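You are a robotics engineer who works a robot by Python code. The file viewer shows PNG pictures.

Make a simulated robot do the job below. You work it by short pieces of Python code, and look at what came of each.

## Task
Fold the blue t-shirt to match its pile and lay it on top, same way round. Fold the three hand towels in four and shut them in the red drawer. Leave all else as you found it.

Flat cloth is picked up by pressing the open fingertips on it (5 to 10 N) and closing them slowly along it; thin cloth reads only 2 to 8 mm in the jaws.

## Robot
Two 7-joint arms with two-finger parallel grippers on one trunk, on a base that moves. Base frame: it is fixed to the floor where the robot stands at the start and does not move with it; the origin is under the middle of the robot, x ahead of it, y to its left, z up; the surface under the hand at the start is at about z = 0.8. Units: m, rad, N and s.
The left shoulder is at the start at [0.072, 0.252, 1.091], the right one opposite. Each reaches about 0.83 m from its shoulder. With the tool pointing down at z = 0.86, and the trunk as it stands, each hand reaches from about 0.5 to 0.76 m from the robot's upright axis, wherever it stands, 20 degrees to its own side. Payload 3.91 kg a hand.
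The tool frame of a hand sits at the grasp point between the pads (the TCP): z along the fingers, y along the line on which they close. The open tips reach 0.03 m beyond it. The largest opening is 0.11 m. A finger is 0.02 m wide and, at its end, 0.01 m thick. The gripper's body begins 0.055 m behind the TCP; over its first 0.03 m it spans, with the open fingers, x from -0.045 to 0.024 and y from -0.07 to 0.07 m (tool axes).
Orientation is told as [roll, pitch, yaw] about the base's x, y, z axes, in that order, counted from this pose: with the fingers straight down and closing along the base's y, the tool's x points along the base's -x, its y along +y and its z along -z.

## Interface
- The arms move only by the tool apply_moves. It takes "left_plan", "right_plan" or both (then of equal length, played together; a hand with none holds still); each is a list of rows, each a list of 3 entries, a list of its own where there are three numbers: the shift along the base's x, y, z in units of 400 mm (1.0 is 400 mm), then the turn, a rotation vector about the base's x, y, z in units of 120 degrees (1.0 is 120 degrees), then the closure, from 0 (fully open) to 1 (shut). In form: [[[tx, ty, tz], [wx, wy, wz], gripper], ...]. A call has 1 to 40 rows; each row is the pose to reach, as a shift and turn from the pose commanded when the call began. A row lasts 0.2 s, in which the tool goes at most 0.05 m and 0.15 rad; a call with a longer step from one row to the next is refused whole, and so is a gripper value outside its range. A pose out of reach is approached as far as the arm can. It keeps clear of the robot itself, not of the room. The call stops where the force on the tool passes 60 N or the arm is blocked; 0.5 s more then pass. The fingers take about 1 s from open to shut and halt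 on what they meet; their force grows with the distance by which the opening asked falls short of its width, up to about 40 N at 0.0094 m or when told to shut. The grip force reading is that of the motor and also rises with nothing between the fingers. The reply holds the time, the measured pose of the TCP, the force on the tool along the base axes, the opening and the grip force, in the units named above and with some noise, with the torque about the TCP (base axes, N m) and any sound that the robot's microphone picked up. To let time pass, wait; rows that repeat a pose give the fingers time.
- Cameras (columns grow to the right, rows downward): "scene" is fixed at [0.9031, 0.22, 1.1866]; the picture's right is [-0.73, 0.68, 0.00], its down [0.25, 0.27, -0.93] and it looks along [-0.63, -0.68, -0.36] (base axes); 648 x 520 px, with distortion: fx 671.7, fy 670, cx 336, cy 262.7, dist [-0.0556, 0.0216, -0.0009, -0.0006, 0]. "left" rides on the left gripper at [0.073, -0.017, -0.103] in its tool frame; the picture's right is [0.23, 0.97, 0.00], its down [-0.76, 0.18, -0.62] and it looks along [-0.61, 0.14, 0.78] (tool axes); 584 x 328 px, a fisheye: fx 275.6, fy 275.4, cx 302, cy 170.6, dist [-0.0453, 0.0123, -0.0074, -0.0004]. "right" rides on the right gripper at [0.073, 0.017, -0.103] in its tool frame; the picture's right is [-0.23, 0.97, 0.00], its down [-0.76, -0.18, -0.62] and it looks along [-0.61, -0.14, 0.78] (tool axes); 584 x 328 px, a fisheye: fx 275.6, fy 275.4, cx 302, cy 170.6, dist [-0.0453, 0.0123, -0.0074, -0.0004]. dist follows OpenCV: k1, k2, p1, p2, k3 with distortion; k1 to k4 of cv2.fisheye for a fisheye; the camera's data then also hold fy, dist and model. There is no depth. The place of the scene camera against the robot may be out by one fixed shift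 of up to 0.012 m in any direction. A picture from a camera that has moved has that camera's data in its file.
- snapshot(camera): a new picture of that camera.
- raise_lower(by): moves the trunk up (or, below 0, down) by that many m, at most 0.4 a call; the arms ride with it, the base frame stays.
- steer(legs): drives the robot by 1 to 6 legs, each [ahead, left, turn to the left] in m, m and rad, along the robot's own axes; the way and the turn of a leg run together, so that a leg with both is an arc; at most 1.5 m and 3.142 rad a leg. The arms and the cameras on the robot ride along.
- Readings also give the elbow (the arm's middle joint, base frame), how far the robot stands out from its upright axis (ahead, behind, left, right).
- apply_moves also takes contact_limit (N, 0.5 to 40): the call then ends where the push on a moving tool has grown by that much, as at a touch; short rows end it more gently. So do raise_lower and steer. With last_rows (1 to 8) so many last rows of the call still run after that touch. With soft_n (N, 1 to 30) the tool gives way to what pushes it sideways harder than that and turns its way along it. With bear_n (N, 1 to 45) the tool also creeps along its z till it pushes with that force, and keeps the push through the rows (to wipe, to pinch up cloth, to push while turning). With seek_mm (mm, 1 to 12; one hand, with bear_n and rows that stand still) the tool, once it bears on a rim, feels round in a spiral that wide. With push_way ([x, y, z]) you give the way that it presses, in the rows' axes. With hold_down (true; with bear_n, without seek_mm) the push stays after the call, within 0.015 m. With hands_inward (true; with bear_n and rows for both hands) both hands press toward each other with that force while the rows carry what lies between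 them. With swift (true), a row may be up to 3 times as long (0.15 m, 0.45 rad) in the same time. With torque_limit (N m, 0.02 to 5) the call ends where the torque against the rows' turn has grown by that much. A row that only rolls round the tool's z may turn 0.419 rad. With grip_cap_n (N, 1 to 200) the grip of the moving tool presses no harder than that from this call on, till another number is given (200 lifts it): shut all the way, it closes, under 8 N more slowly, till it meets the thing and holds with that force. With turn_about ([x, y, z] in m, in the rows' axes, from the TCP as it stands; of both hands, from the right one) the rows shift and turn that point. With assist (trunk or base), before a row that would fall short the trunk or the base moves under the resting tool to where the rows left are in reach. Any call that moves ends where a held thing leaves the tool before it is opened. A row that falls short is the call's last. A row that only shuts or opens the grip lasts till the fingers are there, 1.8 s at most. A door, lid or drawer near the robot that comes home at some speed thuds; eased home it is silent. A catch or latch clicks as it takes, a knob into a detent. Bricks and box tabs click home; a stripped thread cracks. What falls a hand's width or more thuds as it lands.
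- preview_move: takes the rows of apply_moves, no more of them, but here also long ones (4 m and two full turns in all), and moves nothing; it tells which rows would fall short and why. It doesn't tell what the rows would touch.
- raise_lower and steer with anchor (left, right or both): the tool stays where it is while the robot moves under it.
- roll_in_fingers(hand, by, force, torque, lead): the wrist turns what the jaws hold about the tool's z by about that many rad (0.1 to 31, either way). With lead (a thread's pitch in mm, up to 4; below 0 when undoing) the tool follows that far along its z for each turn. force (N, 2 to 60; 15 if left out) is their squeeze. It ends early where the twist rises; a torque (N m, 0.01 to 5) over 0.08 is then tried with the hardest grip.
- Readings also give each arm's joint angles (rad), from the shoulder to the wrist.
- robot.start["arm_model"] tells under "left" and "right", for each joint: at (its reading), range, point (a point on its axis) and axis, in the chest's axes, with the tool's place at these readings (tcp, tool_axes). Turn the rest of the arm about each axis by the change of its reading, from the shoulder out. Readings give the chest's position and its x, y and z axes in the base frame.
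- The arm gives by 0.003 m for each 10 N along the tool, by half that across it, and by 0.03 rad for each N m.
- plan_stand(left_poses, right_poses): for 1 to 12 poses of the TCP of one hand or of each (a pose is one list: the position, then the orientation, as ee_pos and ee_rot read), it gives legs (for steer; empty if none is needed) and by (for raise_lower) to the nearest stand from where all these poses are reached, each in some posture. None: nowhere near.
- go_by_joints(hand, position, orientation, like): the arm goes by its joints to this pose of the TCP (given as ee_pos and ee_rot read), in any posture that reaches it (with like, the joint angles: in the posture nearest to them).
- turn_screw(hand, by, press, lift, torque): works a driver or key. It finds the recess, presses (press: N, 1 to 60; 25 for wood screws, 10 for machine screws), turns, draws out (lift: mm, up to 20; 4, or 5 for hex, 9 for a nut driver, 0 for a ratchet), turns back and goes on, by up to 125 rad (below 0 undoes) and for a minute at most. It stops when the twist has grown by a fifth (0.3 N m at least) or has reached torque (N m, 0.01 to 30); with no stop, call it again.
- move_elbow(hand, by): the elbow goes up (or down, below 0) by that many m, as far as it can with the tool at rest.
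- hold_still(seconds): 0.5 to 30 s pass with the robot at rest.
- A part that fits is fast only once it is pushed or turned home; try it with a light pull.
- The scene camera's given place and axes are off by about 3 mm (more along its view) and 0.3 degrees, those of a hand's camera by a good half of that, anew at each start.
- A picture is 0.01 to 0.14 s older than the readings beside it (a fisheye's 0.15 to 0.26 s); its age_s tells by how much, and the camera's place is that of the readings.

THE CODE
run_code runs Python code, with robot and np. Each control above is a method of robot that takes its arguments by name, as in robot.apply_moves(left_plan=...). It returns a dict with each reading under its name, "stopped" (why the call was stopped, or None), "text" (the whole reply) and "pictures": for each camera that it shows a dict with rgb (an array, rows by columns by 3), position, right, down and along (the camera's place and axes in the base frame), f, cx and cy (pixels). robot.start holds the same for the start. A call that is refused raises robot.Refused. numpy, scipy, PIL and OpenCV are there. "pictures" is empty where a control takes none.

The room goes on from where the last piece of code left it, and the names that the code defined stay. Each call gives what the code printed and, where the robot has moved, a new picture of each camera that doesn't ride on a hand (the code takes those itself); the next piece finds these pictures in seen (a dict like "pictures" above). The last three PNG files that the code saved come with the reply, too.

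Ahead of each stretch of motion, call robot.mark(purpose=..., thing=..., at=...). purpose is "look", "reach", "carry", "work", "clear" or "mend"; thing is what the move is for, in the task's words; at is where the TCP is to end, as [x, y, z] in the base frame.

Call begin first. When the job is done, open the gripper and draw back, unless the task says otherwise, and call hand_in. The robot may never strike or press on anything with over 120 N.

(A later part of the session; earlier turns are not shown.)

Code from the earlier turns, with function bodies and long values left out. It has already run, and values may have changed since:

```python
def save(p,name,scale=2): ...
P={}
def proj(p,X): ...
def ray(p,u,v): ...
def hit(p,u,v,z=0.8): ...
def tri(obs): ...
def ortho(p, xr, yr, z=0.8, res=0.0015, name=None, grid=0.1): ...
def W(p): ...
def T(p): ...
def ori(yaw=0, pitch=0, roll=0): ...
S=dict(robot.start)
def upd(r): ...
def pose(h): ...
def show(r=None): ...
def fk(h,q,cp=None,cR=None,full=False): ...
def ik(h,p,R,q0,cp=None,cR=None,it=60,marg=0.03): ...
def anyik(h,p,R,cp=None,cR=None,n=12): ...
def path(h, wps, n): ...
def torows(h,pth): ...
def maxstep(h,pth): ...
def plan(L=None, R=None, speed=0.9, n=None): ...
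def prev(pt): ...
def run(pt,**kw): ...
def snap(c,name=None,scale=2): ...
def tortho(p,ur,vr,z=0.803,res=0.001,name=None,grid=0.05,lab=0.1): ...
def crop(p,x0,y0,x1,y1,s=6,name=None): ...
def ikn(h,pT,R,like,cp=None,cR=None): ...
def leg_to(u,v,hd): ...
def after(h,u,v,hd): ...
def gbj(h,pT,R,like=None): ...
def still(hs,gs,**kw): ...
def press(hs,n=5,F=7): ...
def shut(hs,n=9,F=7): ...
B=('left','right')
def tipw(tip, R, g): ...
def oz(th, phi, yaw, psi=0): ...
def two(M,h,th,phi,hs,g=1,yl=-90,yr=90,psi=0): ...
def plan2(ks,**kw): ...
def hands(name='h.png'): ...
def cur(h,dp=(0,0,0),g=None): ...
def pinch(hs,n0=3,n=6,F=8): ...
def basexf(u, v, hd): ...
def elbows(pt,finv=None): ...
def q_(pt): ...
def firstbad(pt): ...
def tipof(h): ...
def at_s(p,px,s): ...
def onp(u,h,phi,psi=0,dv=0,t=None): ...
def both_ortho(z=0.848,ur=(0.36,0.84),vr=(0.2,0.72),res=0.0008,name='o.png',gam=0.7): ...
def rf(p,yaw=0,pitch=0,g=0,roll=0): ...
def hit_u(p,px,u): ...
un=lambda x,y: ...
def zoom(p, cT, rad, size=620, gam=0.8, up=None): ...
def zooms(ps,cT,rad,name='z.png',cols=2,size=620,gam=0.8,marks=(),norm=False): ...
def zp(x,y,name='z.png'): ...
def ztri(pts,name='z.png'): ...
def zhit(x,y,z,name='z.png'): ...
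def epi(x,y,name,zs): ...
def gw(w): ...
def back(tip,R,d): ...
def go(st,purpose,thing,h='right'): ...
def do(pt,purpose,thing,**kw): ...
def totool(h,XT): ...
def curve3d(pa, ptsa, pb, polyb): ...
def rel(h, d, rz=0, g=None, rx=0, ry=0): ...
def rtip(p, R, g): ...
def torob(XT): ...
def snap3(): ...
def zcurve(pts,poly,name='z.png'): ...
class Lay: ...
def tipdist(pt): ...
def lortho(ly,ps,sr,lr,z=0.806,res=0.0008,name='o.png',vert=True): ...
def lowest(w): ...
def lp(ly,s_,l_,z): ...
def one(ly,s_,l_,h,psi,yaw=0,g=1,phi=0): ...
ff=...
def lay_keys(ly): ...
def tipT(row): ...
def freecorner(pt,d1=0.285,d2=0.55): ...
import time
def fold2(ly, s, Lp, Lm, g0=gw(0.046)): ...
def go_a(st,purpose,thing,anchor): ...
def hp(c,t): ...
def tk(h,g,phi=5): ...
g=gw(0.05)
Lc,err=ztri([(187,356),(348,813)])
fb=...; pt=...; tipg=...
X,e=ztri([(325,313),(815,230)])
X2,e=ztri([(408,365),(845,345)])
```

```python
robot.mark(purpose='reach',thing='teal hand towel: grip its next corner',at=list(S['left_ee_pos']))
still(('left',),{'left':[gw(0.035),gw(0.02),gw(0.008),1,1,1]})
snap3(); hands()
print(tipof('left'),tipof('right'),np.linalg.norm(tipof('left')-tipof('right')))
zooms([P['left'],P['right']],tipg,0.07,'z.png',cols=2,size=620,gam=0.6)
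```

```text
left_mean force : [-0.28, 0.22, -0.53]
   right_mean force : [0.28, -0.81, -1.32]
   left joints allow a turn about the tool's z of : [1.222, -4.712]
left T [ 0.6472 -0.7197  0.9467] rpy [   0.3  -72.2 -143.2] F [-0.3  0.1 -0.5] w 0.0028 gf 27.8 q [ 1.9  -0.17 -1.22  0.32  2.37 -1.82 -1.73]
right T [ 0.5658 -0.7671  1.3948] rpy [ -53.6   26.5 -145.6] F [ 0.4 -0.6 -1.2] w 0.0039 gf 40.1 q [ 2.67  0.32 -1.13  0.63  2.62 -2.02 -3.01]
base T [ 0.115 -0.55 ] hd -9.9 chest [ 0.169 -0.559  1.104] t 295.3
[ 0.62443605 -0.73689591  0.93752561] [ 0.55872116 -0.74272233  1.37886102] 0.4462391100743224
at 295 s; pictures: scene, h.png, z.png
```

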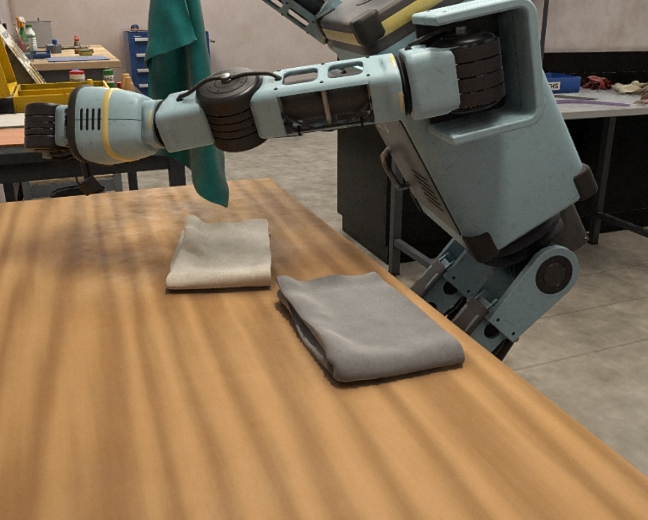

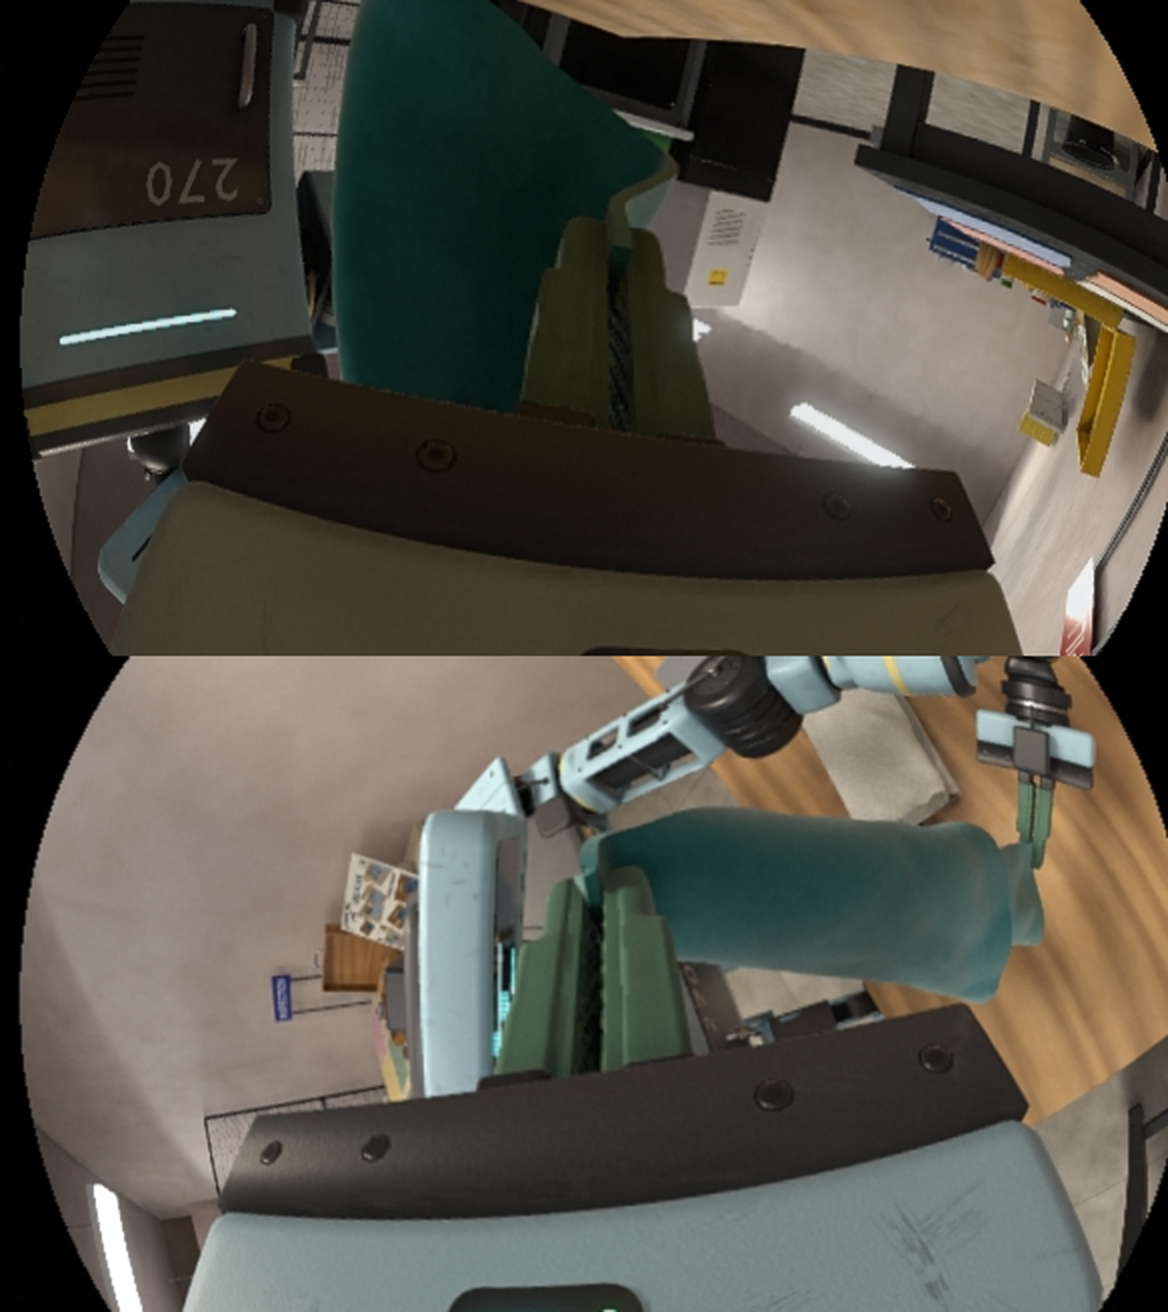

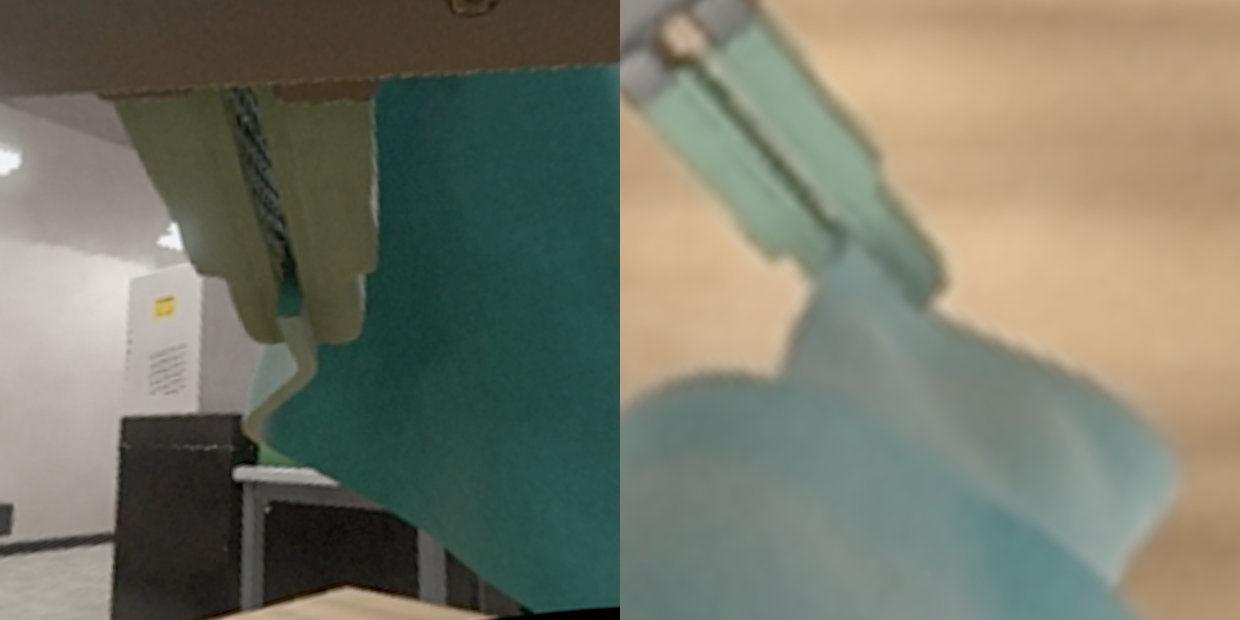

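```python
ly=Lay((0.625,-0.055),0,0.2275,yr=90,psl=0,psr=10)
st=(0.112,-0.133,0)
f,finv=basexf(*st)
sp=[(rtip([0.56,0.04,1.03],oz(-20,8,-90,-55),1),rtip([0.52,-0.15,1.40],oz(70,57,105,0),1)),
    (rtip([0.55,0.16,1.10],oz(-5,12,-90,-40),1),rtip([0.56,-0.15,1.385],oz(28,52,95,0),1)),
    (rtip([0.53,0.245,1.16],oz(0,17,-90,-22),1),rtip([0.55,-0.15,1.32],oz(0,42,90,5),1)),
    ff(ly.k(-0.052,0.36,24))]
pt=plan2(sp,speed=0.75)
print(len(pt['left']),firstbad(pt),np.round(tipdist(pt),3)); print(freecorner(pt))
pt2=plan2(sp+[ff(k) for k in [ly.k(-0.052,0.28,22),ly.k(0,0.24,24),ly.k(0.08,0.20,28),ly.k(0.145,0.15,30),ly.k(0.035,0.08,30),ly.k(-0.03,0.018,30)]],speed=1.0)
print(len(pt2['left']),firstbad(pt2))
```

```text
26 ok [0.441 0.437 0.433 0.429 0.426 0.424 0.422 0.42  0.418 0.416 0.415 0.415
 0.415 0.415 0.417 0.419 0.422 0.422 0.421 0.421 0.424 0.429 0.433 0.438
 0.445 0.455]
[[ 0.375 -0.823  0.875]
 [ 0.415 -0.861  0.871]
 [ 0.453 -0.878  0.868]
 [ 0.488 -0.882  0.864]
 [ 0.516 -0.876  0.861]
 [ 0.541 -0.865  0.858]
 [ 0.561 -0.849  0.856]
 [ 0.578 -0.831  0.853]
 [ 0.592 -0.811  0.851]
 [ 0.605 -0.793  0.853]
 [ 0.618 -0.771  0.851]
 [ 0.63  -0.751  0.852]
 [ 0.641 -0.726  0.851]
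 [ 0.649 -0.704  0.853]
 [ 0.656 -0.677  0.853]
 [ 0.661 -0.654  0.857]
 [ 0.664 -0.625  0.86 ]
 [ 0.668 -0.589  0.866]
 [ 0.671 -0.548  0.871]
 [ 0.672 -0.511  0.879]
 [ 0.672 -0.474  0.882]
 [ 0.668 -0.447  0.882]
 [ 0.661 -0.411  0.88 ]
 [ 0.651 -0.376  0.879]
 [ 0.638 -0.347  0.879]
 [ 0.622 -0.328  0.879]]
40 ok
at 295 s; pictures: scene
```

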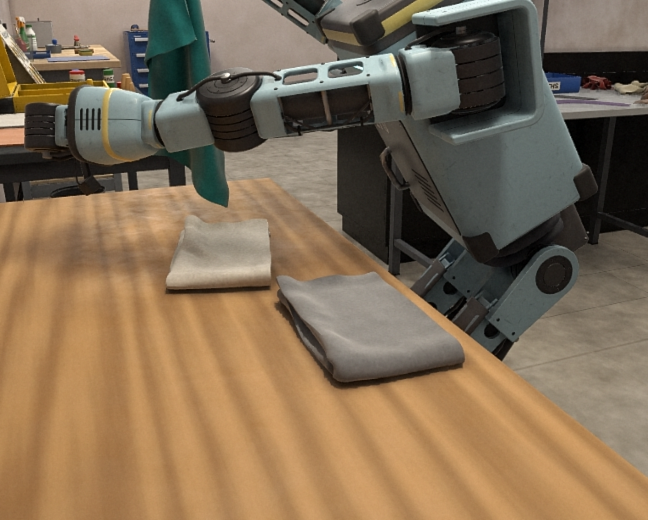

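```python
do(pt,'work','teal hand towel: spread it between the hands')
time.sleep(1.0)
snap3(); hands()
```

```text
left joints allow a turn about the tool's z of : [2.269, -3.665]
   right joints allow a turn about the tool's z of : [3.316, -2.618]
left T [ 0.6098 -0.3255  1.191 ] rpy [ 23.9   0.2 -99.7] F [-0.7 -0.2 -0.5] w 0.0028 gf 27.9 q [ 2.7   1.05 -1.4   1.96  1.78 -1.84 -0.63]
right T [ 0.5304 -0.7791  1.1923] rpy [-24.3  -9.2  84.3] F [ 0.4 -0.6 -1. ] w 0.0039 gf 39.8 q [ 2.58  0.74 -1.26  1.95  1.81 -1.71 -0.31]
base T [ 0.115 -0.55 ] hd -9.9 chest [ 0.169 -0.559  1.104] t 301.0
at 302 s; pictures: scene, h.png
```

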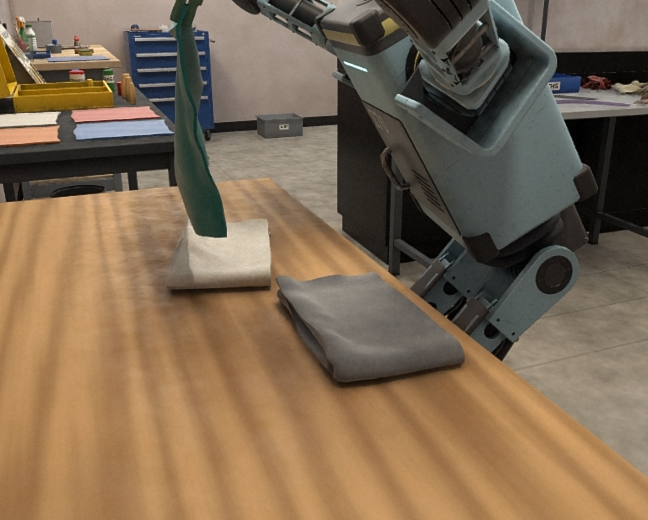

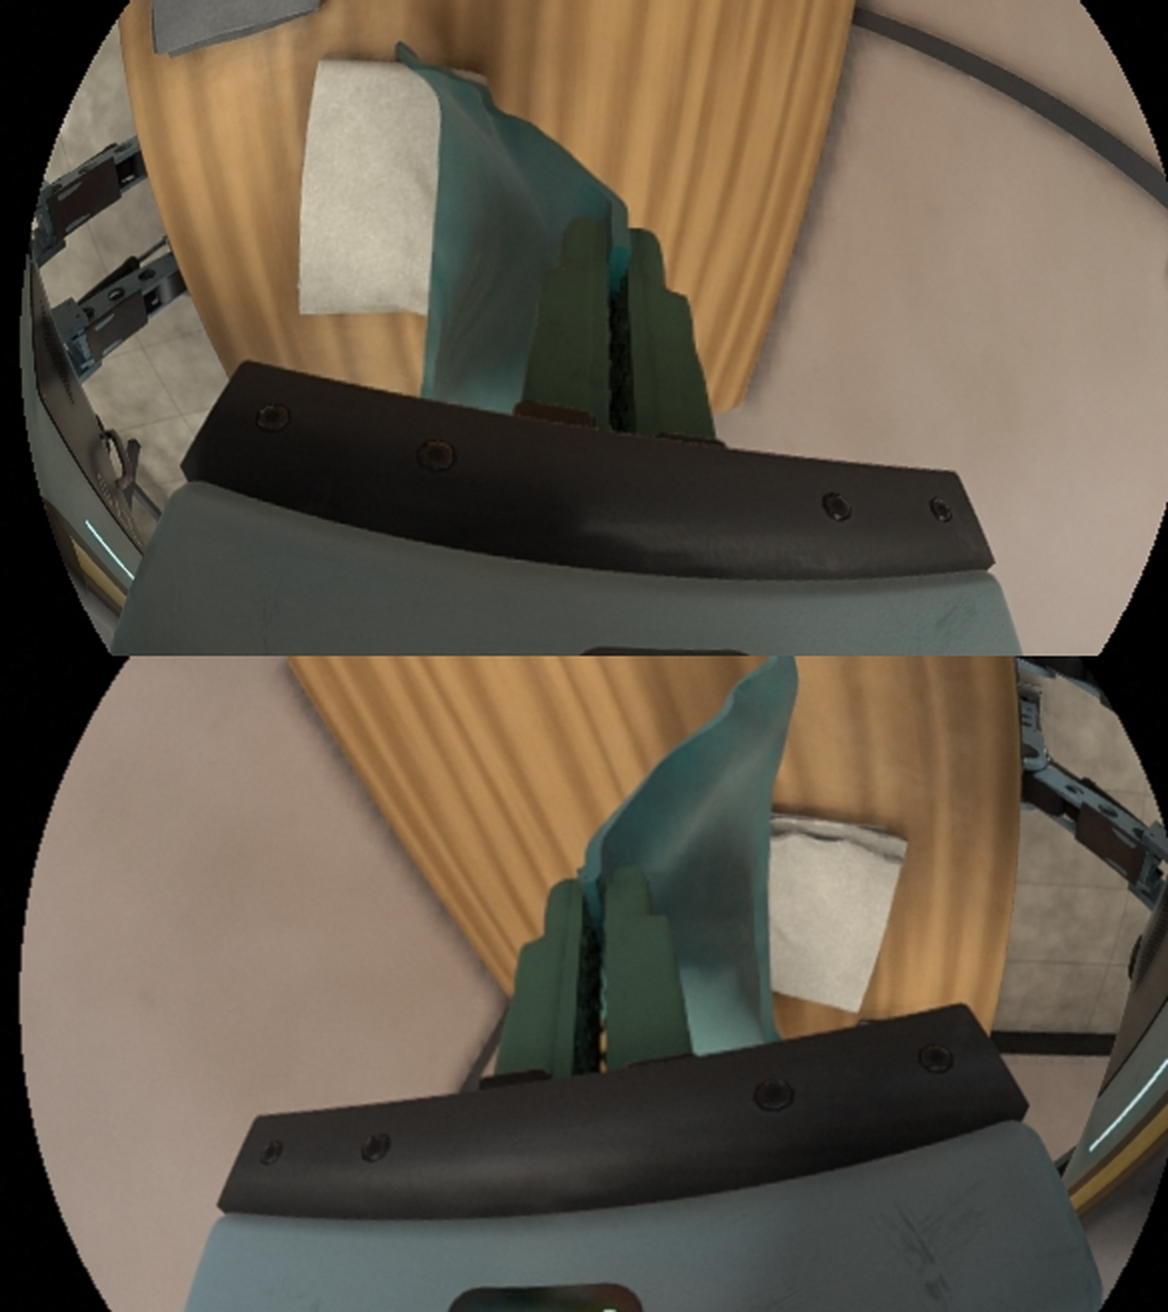

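```python
snap3()
print(S['clock'],S['robot x, y, heading'],T(np.r_[S['robot x, y, heading'][:2],0]))
for h in B: print(h,np.round(tipof(h),4),S[h+'_grip_width'])
print(st,ly.__dict__)
save(P['scene'],'s.png',2)
```

```text
301.0 [-0.0886, -0.5546, -0.537] [ 0.11507638 -0.54971679  0.        ]
left [ 0.6218 -0.3274  1.1636] 0.0028
right [ 0.5432 -0.776   1.1653] 0.0039
(0.112, -0.133, 0) {'M': array([ 0.625, -0.055]), 'th': 0, 'hs': 0.2275, 'yl': -90, 'yr': 90, 'psl': 0, 'psr': 10, 'c': array([1., 0.]), 'l': array([-0.,  1.])}
at 306 s; pictures: s.png
```

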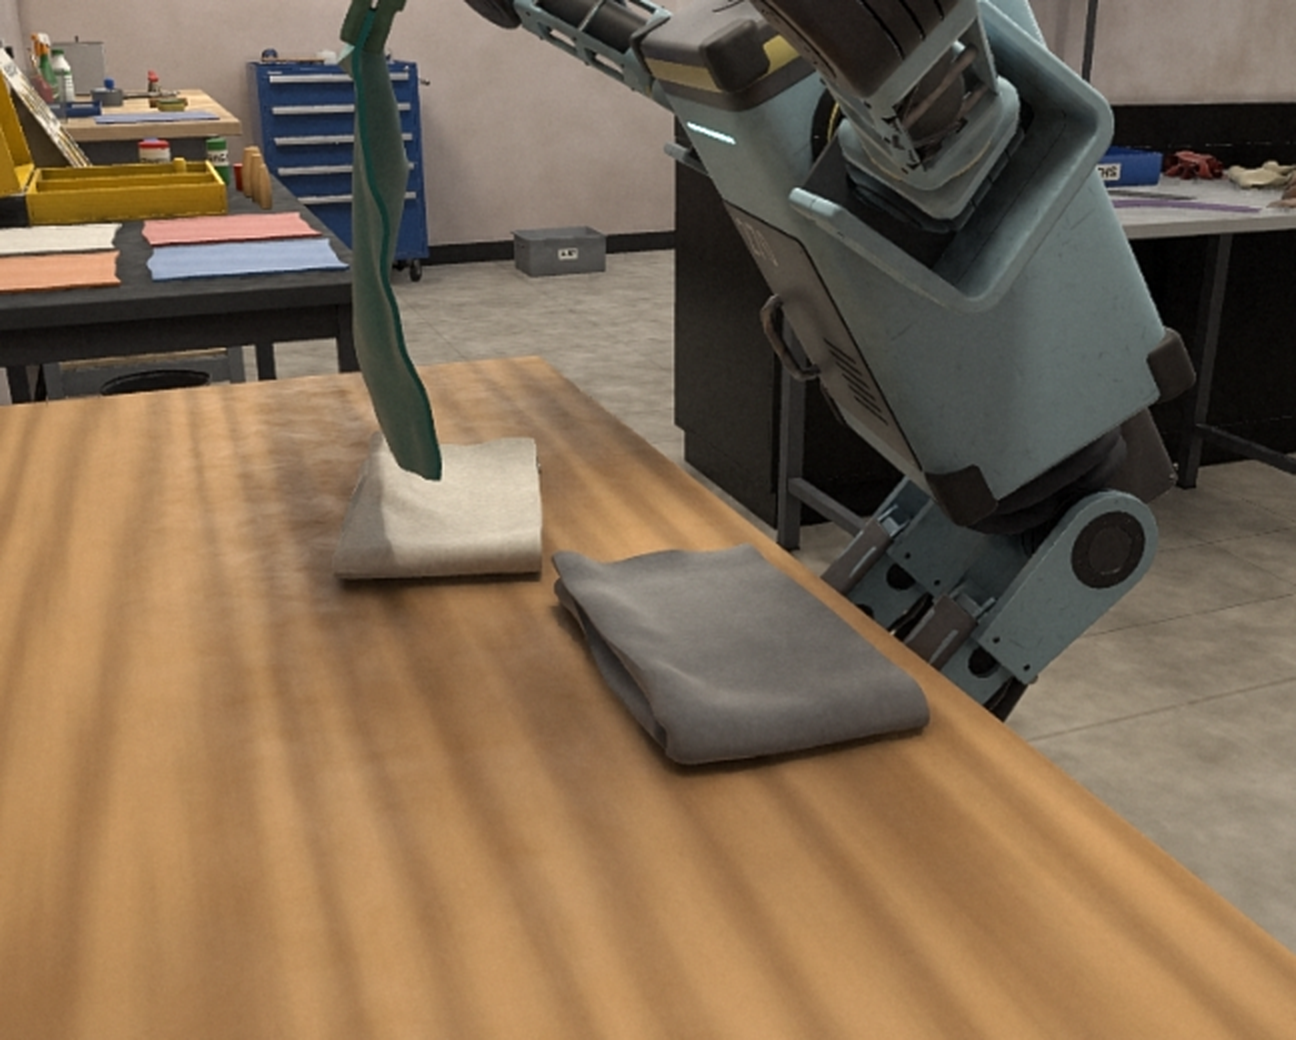

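```python
go(st,'carry','teal hand towel: to the free row behind the grey one')
for h in B: print(h,tipof(h),ly.loc(tipof(h)))
time.sleep(2.5)
snap3(); hands()
zooms([P['left'],P['right'],P['scene']],(0.57,-0.055,0.87),0.3,'z.png',cols=2,size=620,gam=0.7)
```

```text
left T [0.5634 0.1768 1.1909] rpy [ 23.9   0.2 -90. ] F [-0.8 -0.3 -0.5] w 0.0028 gf 27.2 q [ 2.7   1.05 -1.4   1.96  1.78 -1.84 -0.63]
right T [ 0.5633 -0.2843  1.1921] rpy [-24.3  -9.3  94.3] F [ 0.4  0.  -1.4] w 0.0039 gf 39.8 q [ 2.58  0.74 -1.26  1.95  1.81 -1.71 -0.32]
base T [ 0.111 -0.127] hd -0.3 chest [ 0.168 -0.129  1.104] t 309.9
left [0.57554195 0.17689392 1.16347088] [-0.0495  0.2319]
right [ 0.57524558 -0.27894165  1.1651145 ] [-0.0498 -0.2239]
at 311 s; pictures: scene, h.png, z.png
```

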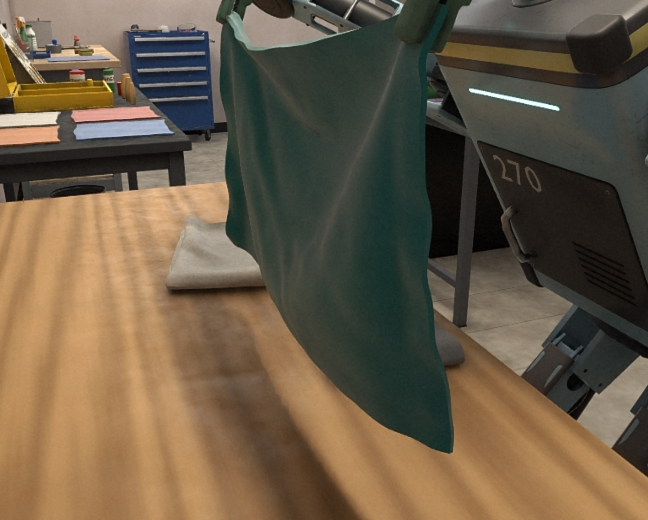

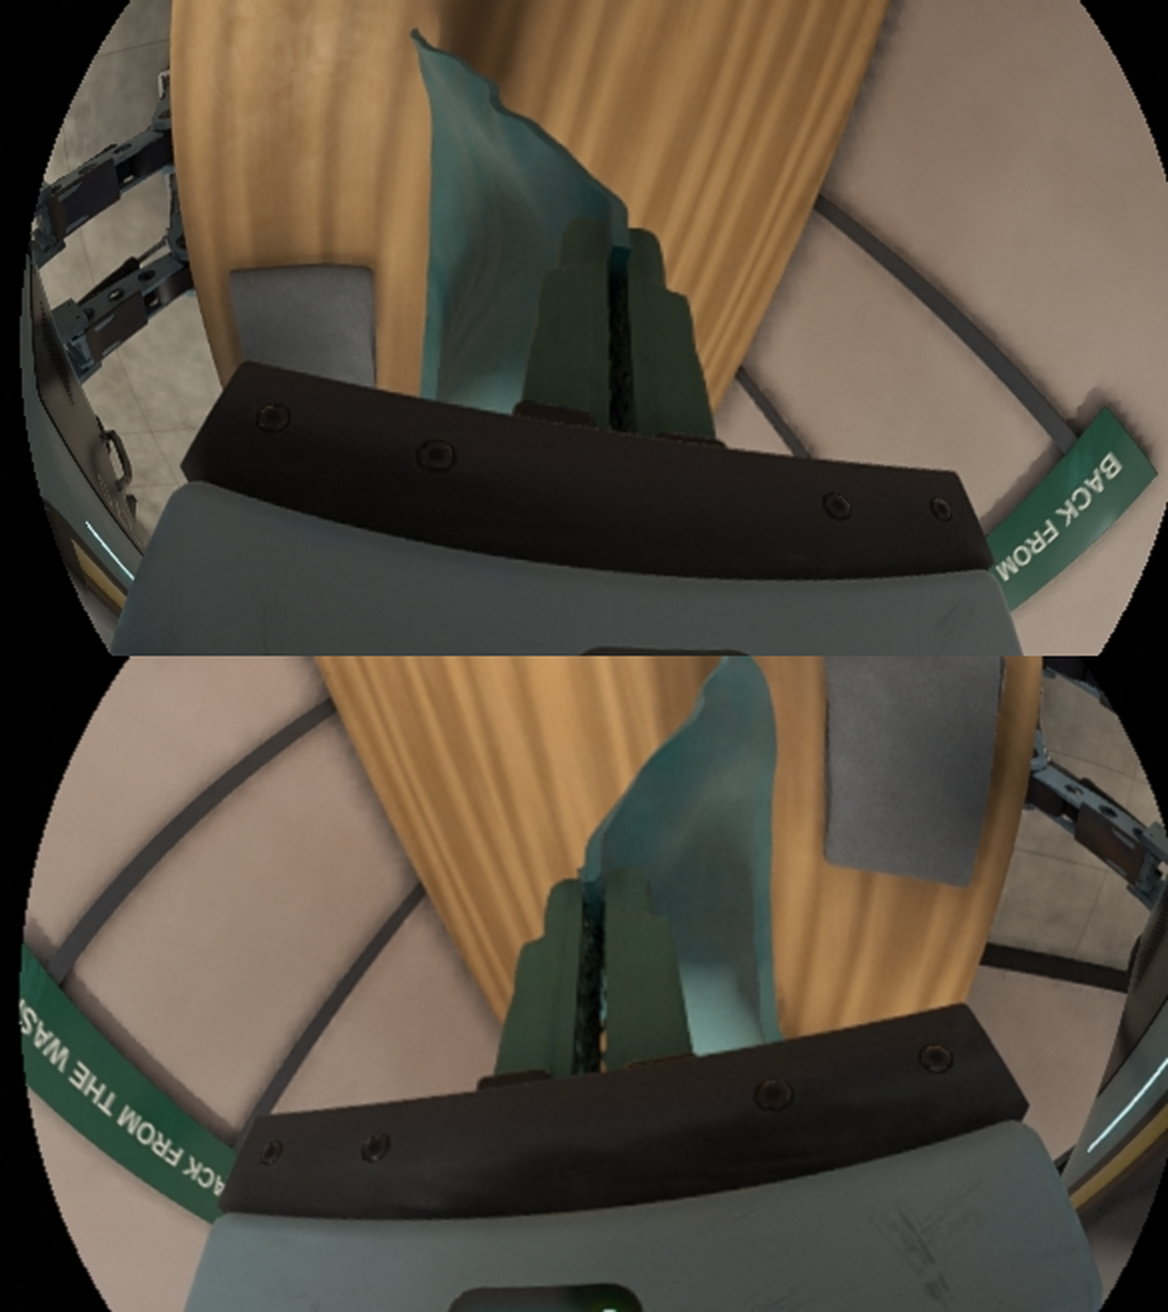

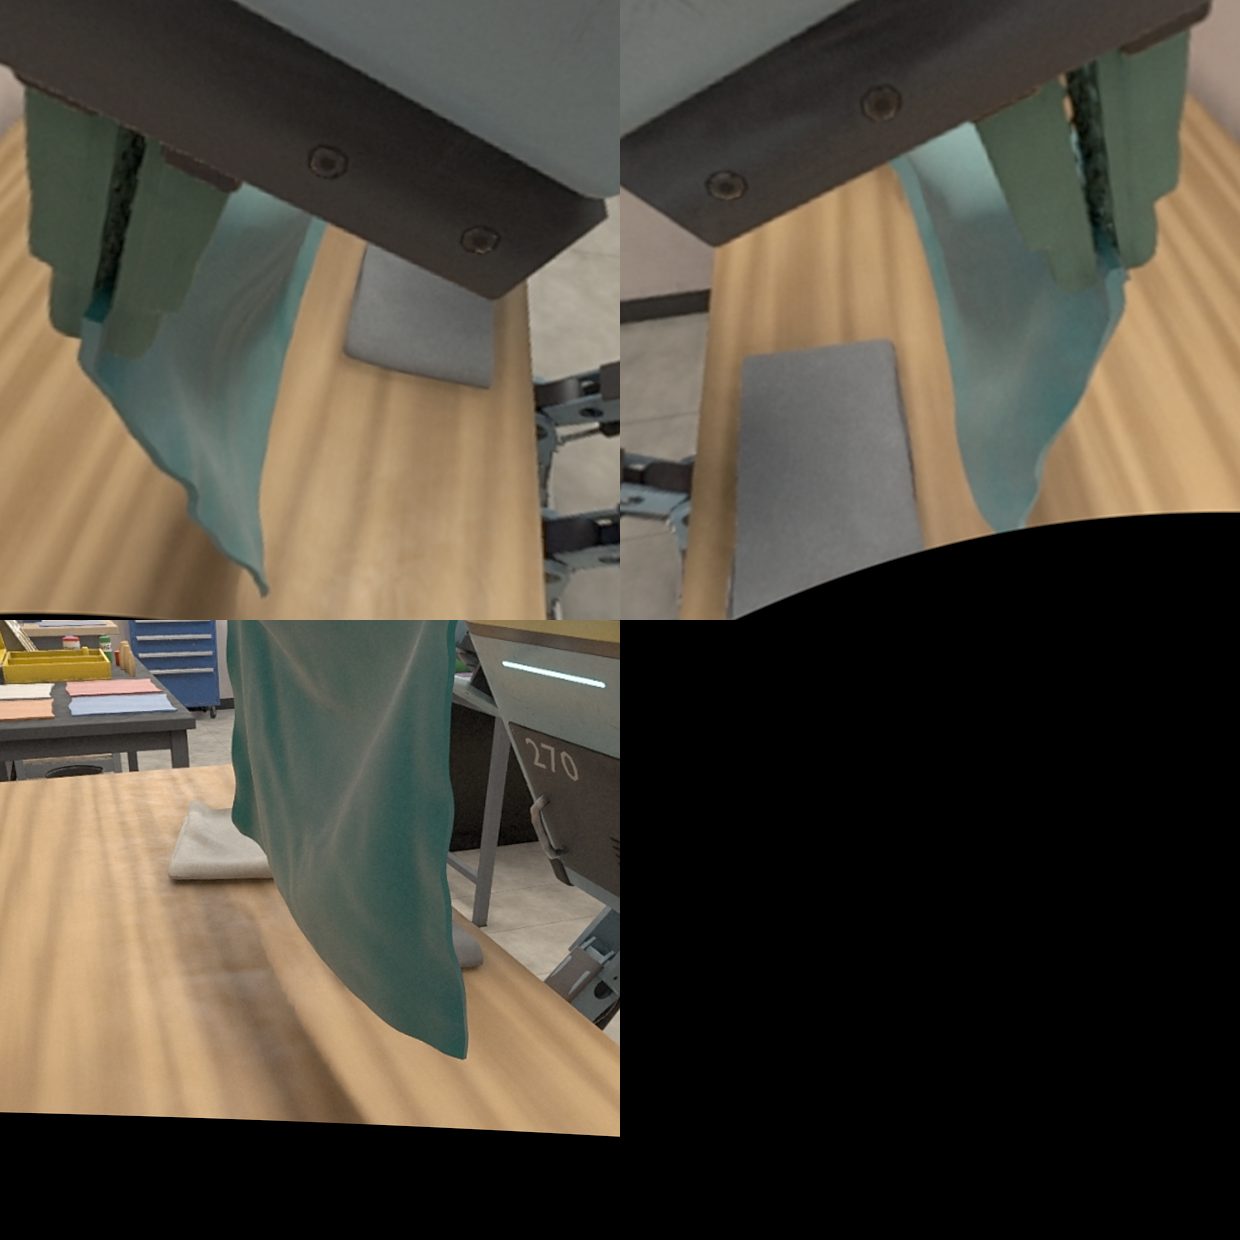

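```python
print('corner',ztri([(266,595),(466,1057)]))
ly=Lay((0.628,-0.053),0,0.230,yr=90,psl=0,psr=10)
ks=[ly.k(-0.052,0.28,23),ly.k(0,0.24,24),ly.k(0.08,0.20,28),ly.k(0.145,0.15,30)]
pt=plan2(ks,speed=0.5)
print(firstbad(pt),np.round(tipdist(pt),3))
do(pt,'work','teal hand towel: lay its lower half on the table')
time.sleep(0.6)
snap3(); hands()
lortho(ly,[P['left'],P['right']],(-0.12,0.16),(-0.32,0.32),z=0.806,name='o.png')
```

```text
corner (array([0.5454, 0.1966, 0.8938]), [0.0011, 0.0011])
ok [0.456 0.458 0.459 0.461 0.461 0.46  0.46  0.46  0.46  0.46  0.46  0.46
 0.46 ]
   left joints allow a turn about the tool's z of : [2.269, -3.84]
   right joints allow a turn about the tool's z of : [4.538, -2.443]
left T [0.7576 0.1778 0.9808] rpy [ 29.8  -0.2 -90. ] F [-0.9 -0.2 -0.2] w 0.0028 gf 27.4 q [ 2.25  0.89 -1.64  1.63  1.31 -1.24 -0.78]
right T [ 0.7576 -0.2875  0.9798] rpy [-30.1  -8.7  94.8] F [ 0.2  0.2 -0.8] w 0.0039 gf 40.1 q [ 2.16  0.64 -1.51  1.62  1.29 -1.23 -0.6 ]
base T [ 0.111 -0.127] hd -0.3 chest [ 0.168 -0.128  1.104] t 315.2
at 316 s; pictures: scene, h.png, o.png
```

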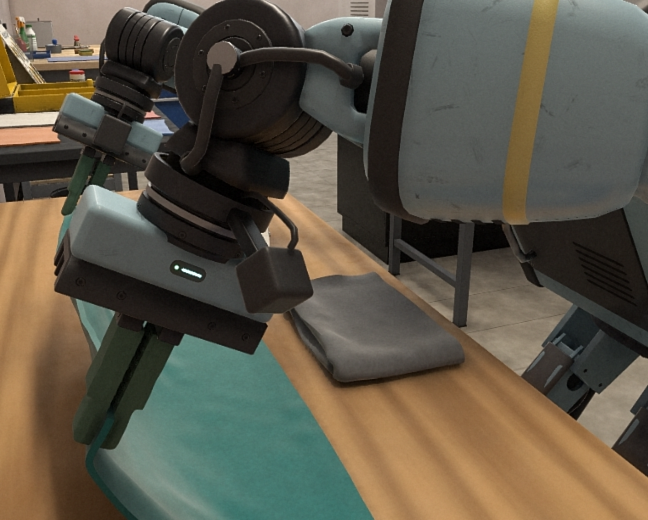

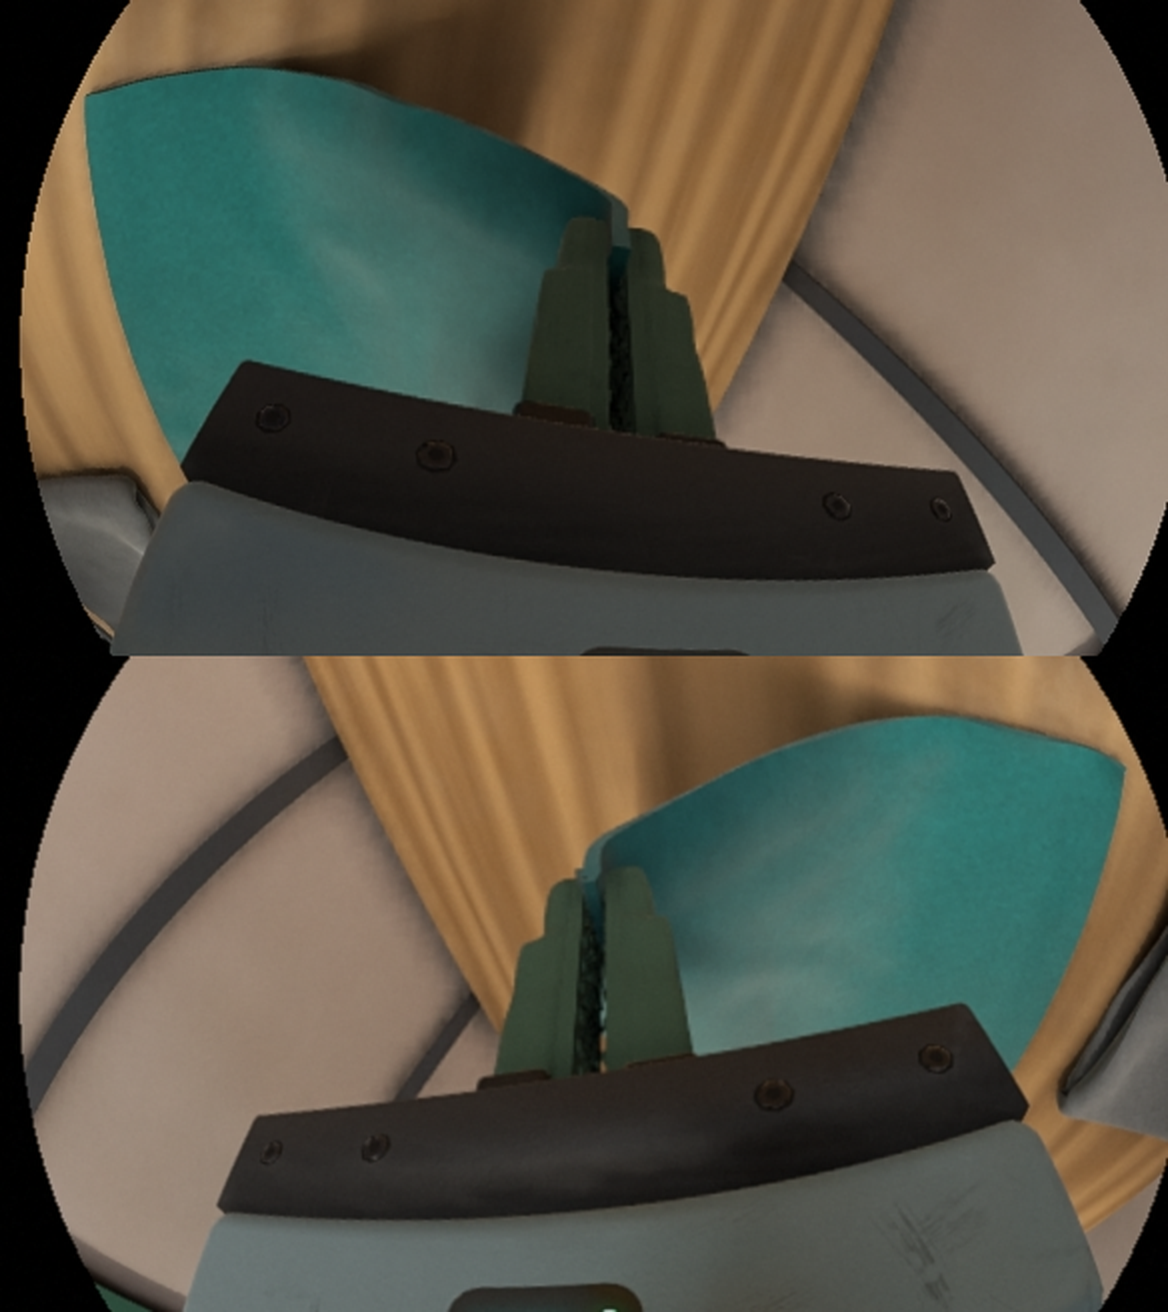

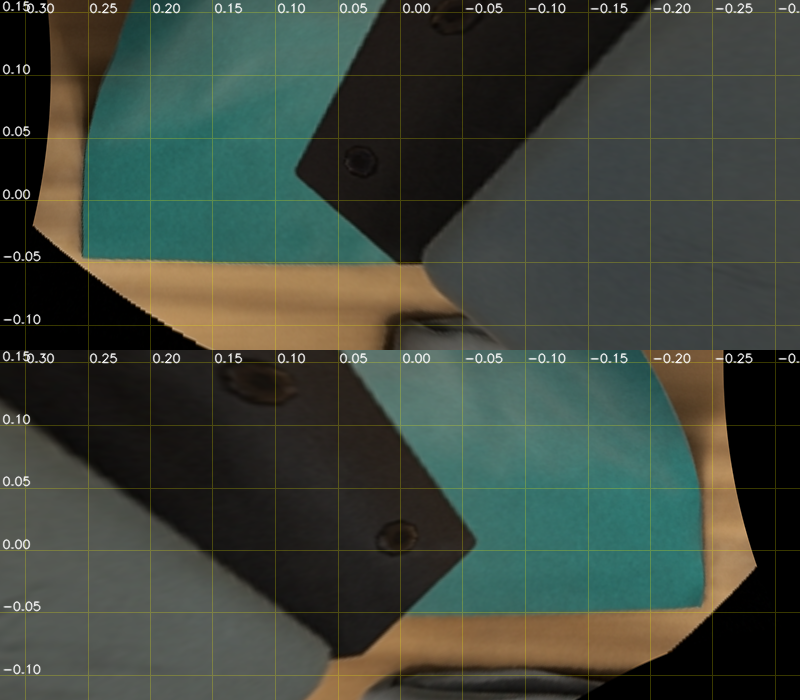

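```python
ly=Lay((0.628,-0.048),0,0.231,yr=90,psl=0,psr=10)
ks=[ly.k(0.10,0.125,30),ly.k(0.035,0.08,29),ly.k((-0.015,-0.008),0.04,28),ly.k((-0.033,-0.024),0.018,(30,27))]
pt=plan2(ks,speed=0.5)
print(firstbad(pt),np.round(tipdist(pt),3), [lowest(k) for k in ks[-1]])
do(pt,'work','teal hand towel: first fold, edge onto edge')
time.sleep(0.5)
snap3(); hands()
lortho(ly,[P['left'],P['right'],P['scene']],(-0.10,0.16),(-0.32,0.32),z=0.809,name='o.png')
```

```text
ok [0.461 0.462 0.462 0.462 0.462 0.462 0.462 0.462 0.462] [0.86, 0.86]
   left joints allow a turn about the tool's z of : [2.793, -3.491]
   right joints allow a turn about the tool's z of : [4.363, -3.316]
left T [0.5799 0.1819 0.8481] rpy [ 29.9   0.1 -90.2] F [-0.8 -0.2 -0.2] w 0.0028 gf 28.3 q [ 1.99  1.26 -1.75  2.3   0.86 -1.16 -0.35]
right T [ 0.5915 -0.2844  0.8485] rpy [-27.7  -8.8  95.1] F [ 0.4  0.1 -0.5] w 0.0039 gf 40.1 q [ 1.92  0.86 -1.65  2.23  0.9  -1.22 -0.13]
base T [ 0.111 -0.127] hd -0.3 chest [ 0.168 -0.128  1.106] t 318.4
at 318 s; pictures: scene, h.png, o.png
```

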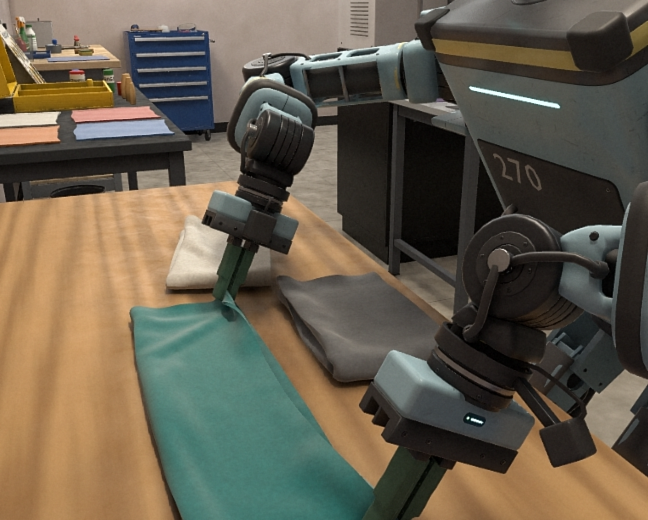

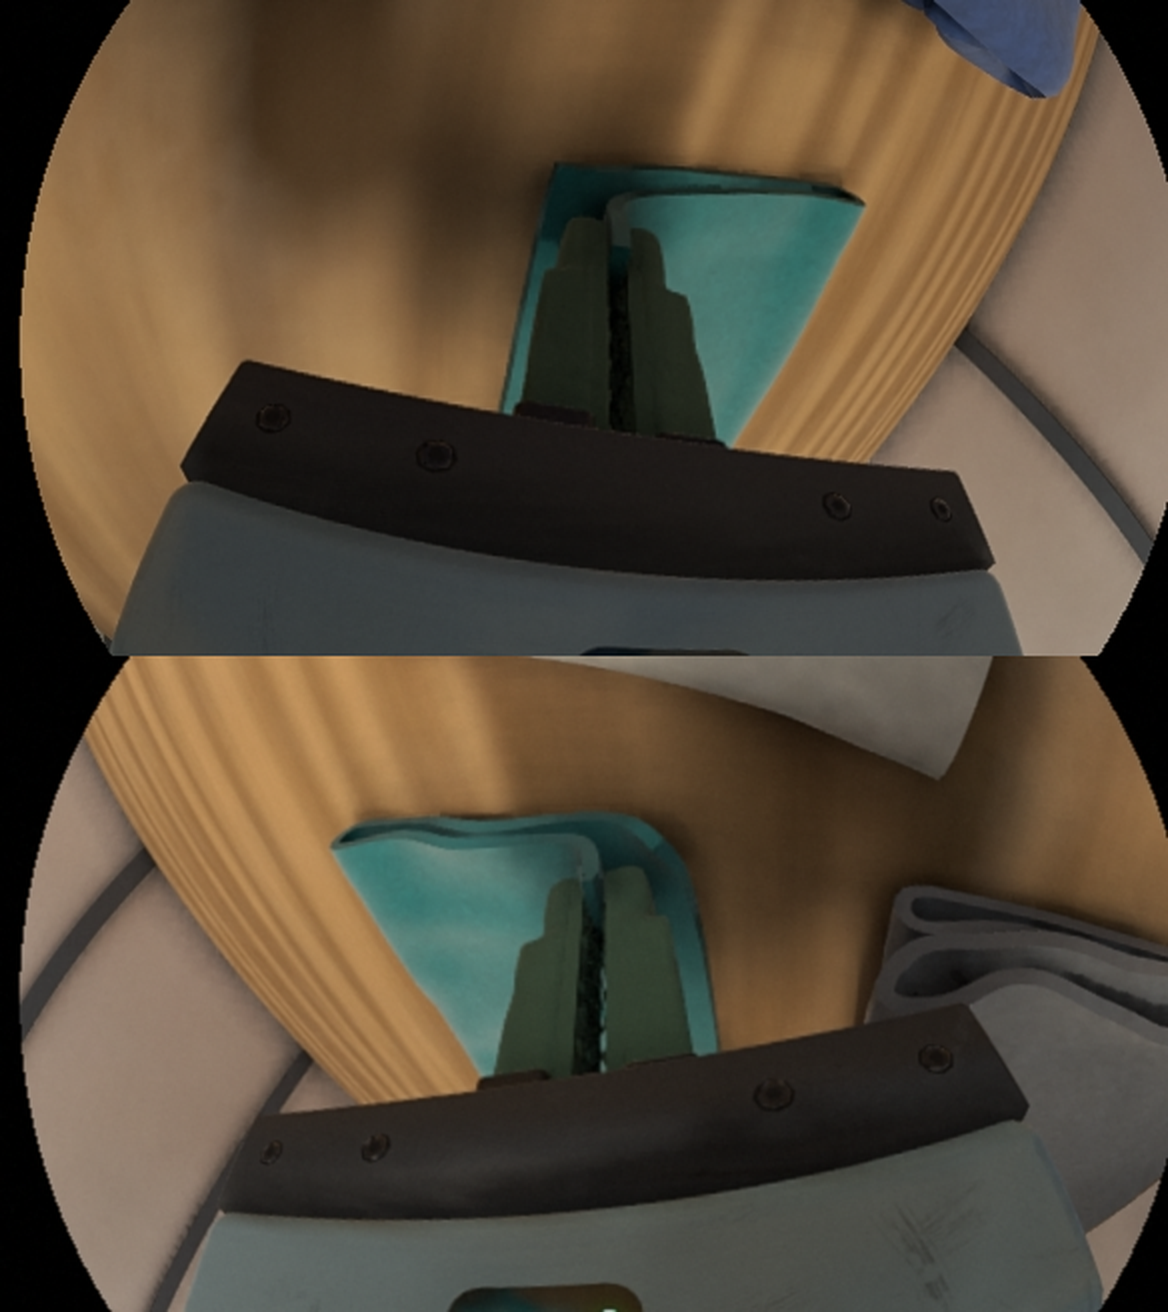

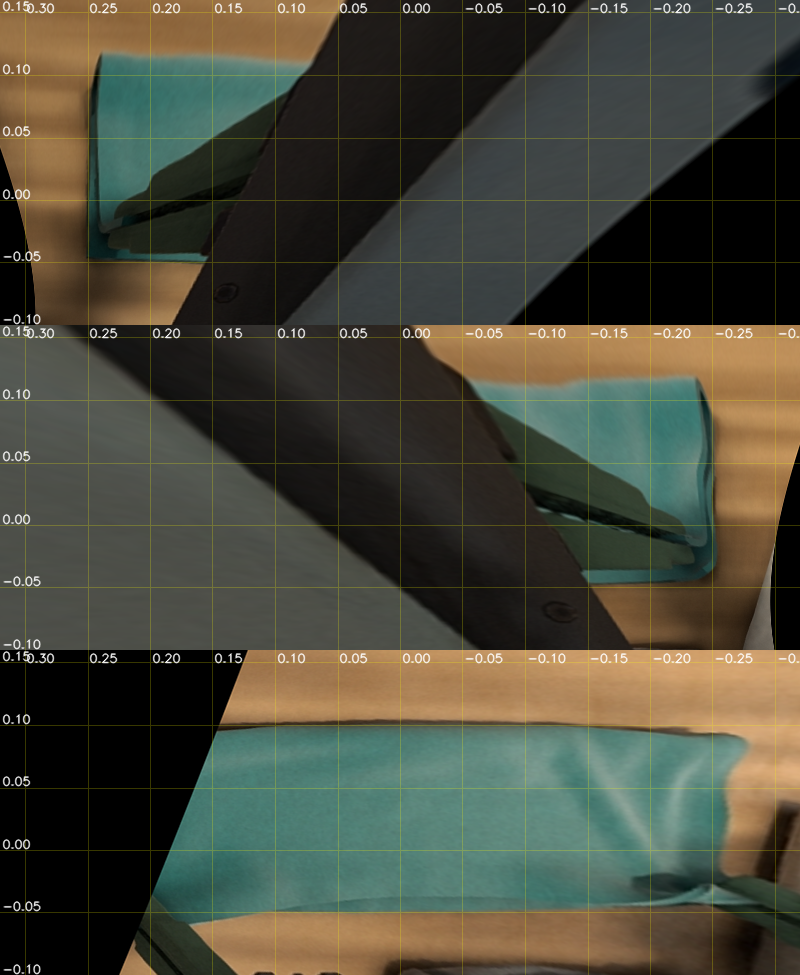

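```python
robot.mark(purpose='clear',thing='teal hand towel',at=list(S['left_ee_pos']))
still(B,{h:[gw(0.028),gw(0.028)] for h in B})
g=gw(0.028)
ks=[ly.k((-0.053,-0.044),0.042,(28,25),g),ly.k((-0.04,-0.04),(0.09,0.11),18,g)]
pt=plan2(ks,speed=0.6); print(firstbad(pt))
do(pt,'clear','teal hand towel')
time.sleep(0.8)
snap3(); hands()
lortho(ly,[P['left'],P['right'],P['scene']],(-0.10,0.16),(-0.32,0.32),z=0.810,name='o.png')
```

```text
left_mean force : [-0.75, 0.2, -0.11]
   right_mean force : [0.2, -0.16, -0.47]
   left joints allow a turn about the tool's z of : [2.793, -3.491]
   right joints allow a turn about the tool's z of : [4.363, -3.316]
left T [0.5799 0.1819 0.8481] rpy [ 29.9   0.1 -90.2] F [-0.9 -0.  -0.1] w 0.0278 gf 0.1 q [ 1.99  1.26 -1.75  2.3   0.86 -1.16 -0.35]
right T [ 0.5911 -0.2854  0.8474] rpy [-27.8  -8.8  95.1] F [ 0.3 -0.1 -0.5] w 0.0278 gf 0.1 q [ 1.92  0.86 -1.66  2.23  0.89 -1.22 -0.13]
base T [ 0.111 -0.127] hd -0.3 chest [ 0.168 -0.128  1.106] t 319.4
ok
   left joints allow a turn about the tool's z of : [2.443, -3.491]
   right joints allow a turn about the tool's z of : [3.316, -2.793]
left T [0.5792 0.1832 0.9217] rpy [ 18.2   0.1 -89.7] F [-1.   0.1 -0.1] w 0.0278 gf 0.1 q [ 2.21  1.22 -1.67  2.22  1.33 -1.39 -0.53]
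right T [ 0.5785 -0.2829  0.9429] rpy [-18.3  -9.6  92.9] F [ 0.3 -0.2 -0.7] w 0.0278 gf 0.2 q [ 2.13  0.85 -1.52  2.21  1.36 -1.38 -0.22]
base T [ 0.111 -0.127] hd -0.3 chest [ 0.168 -0.128  1.104] t 321.2
at 321 s; pictures: scene, h.png, o.png
```

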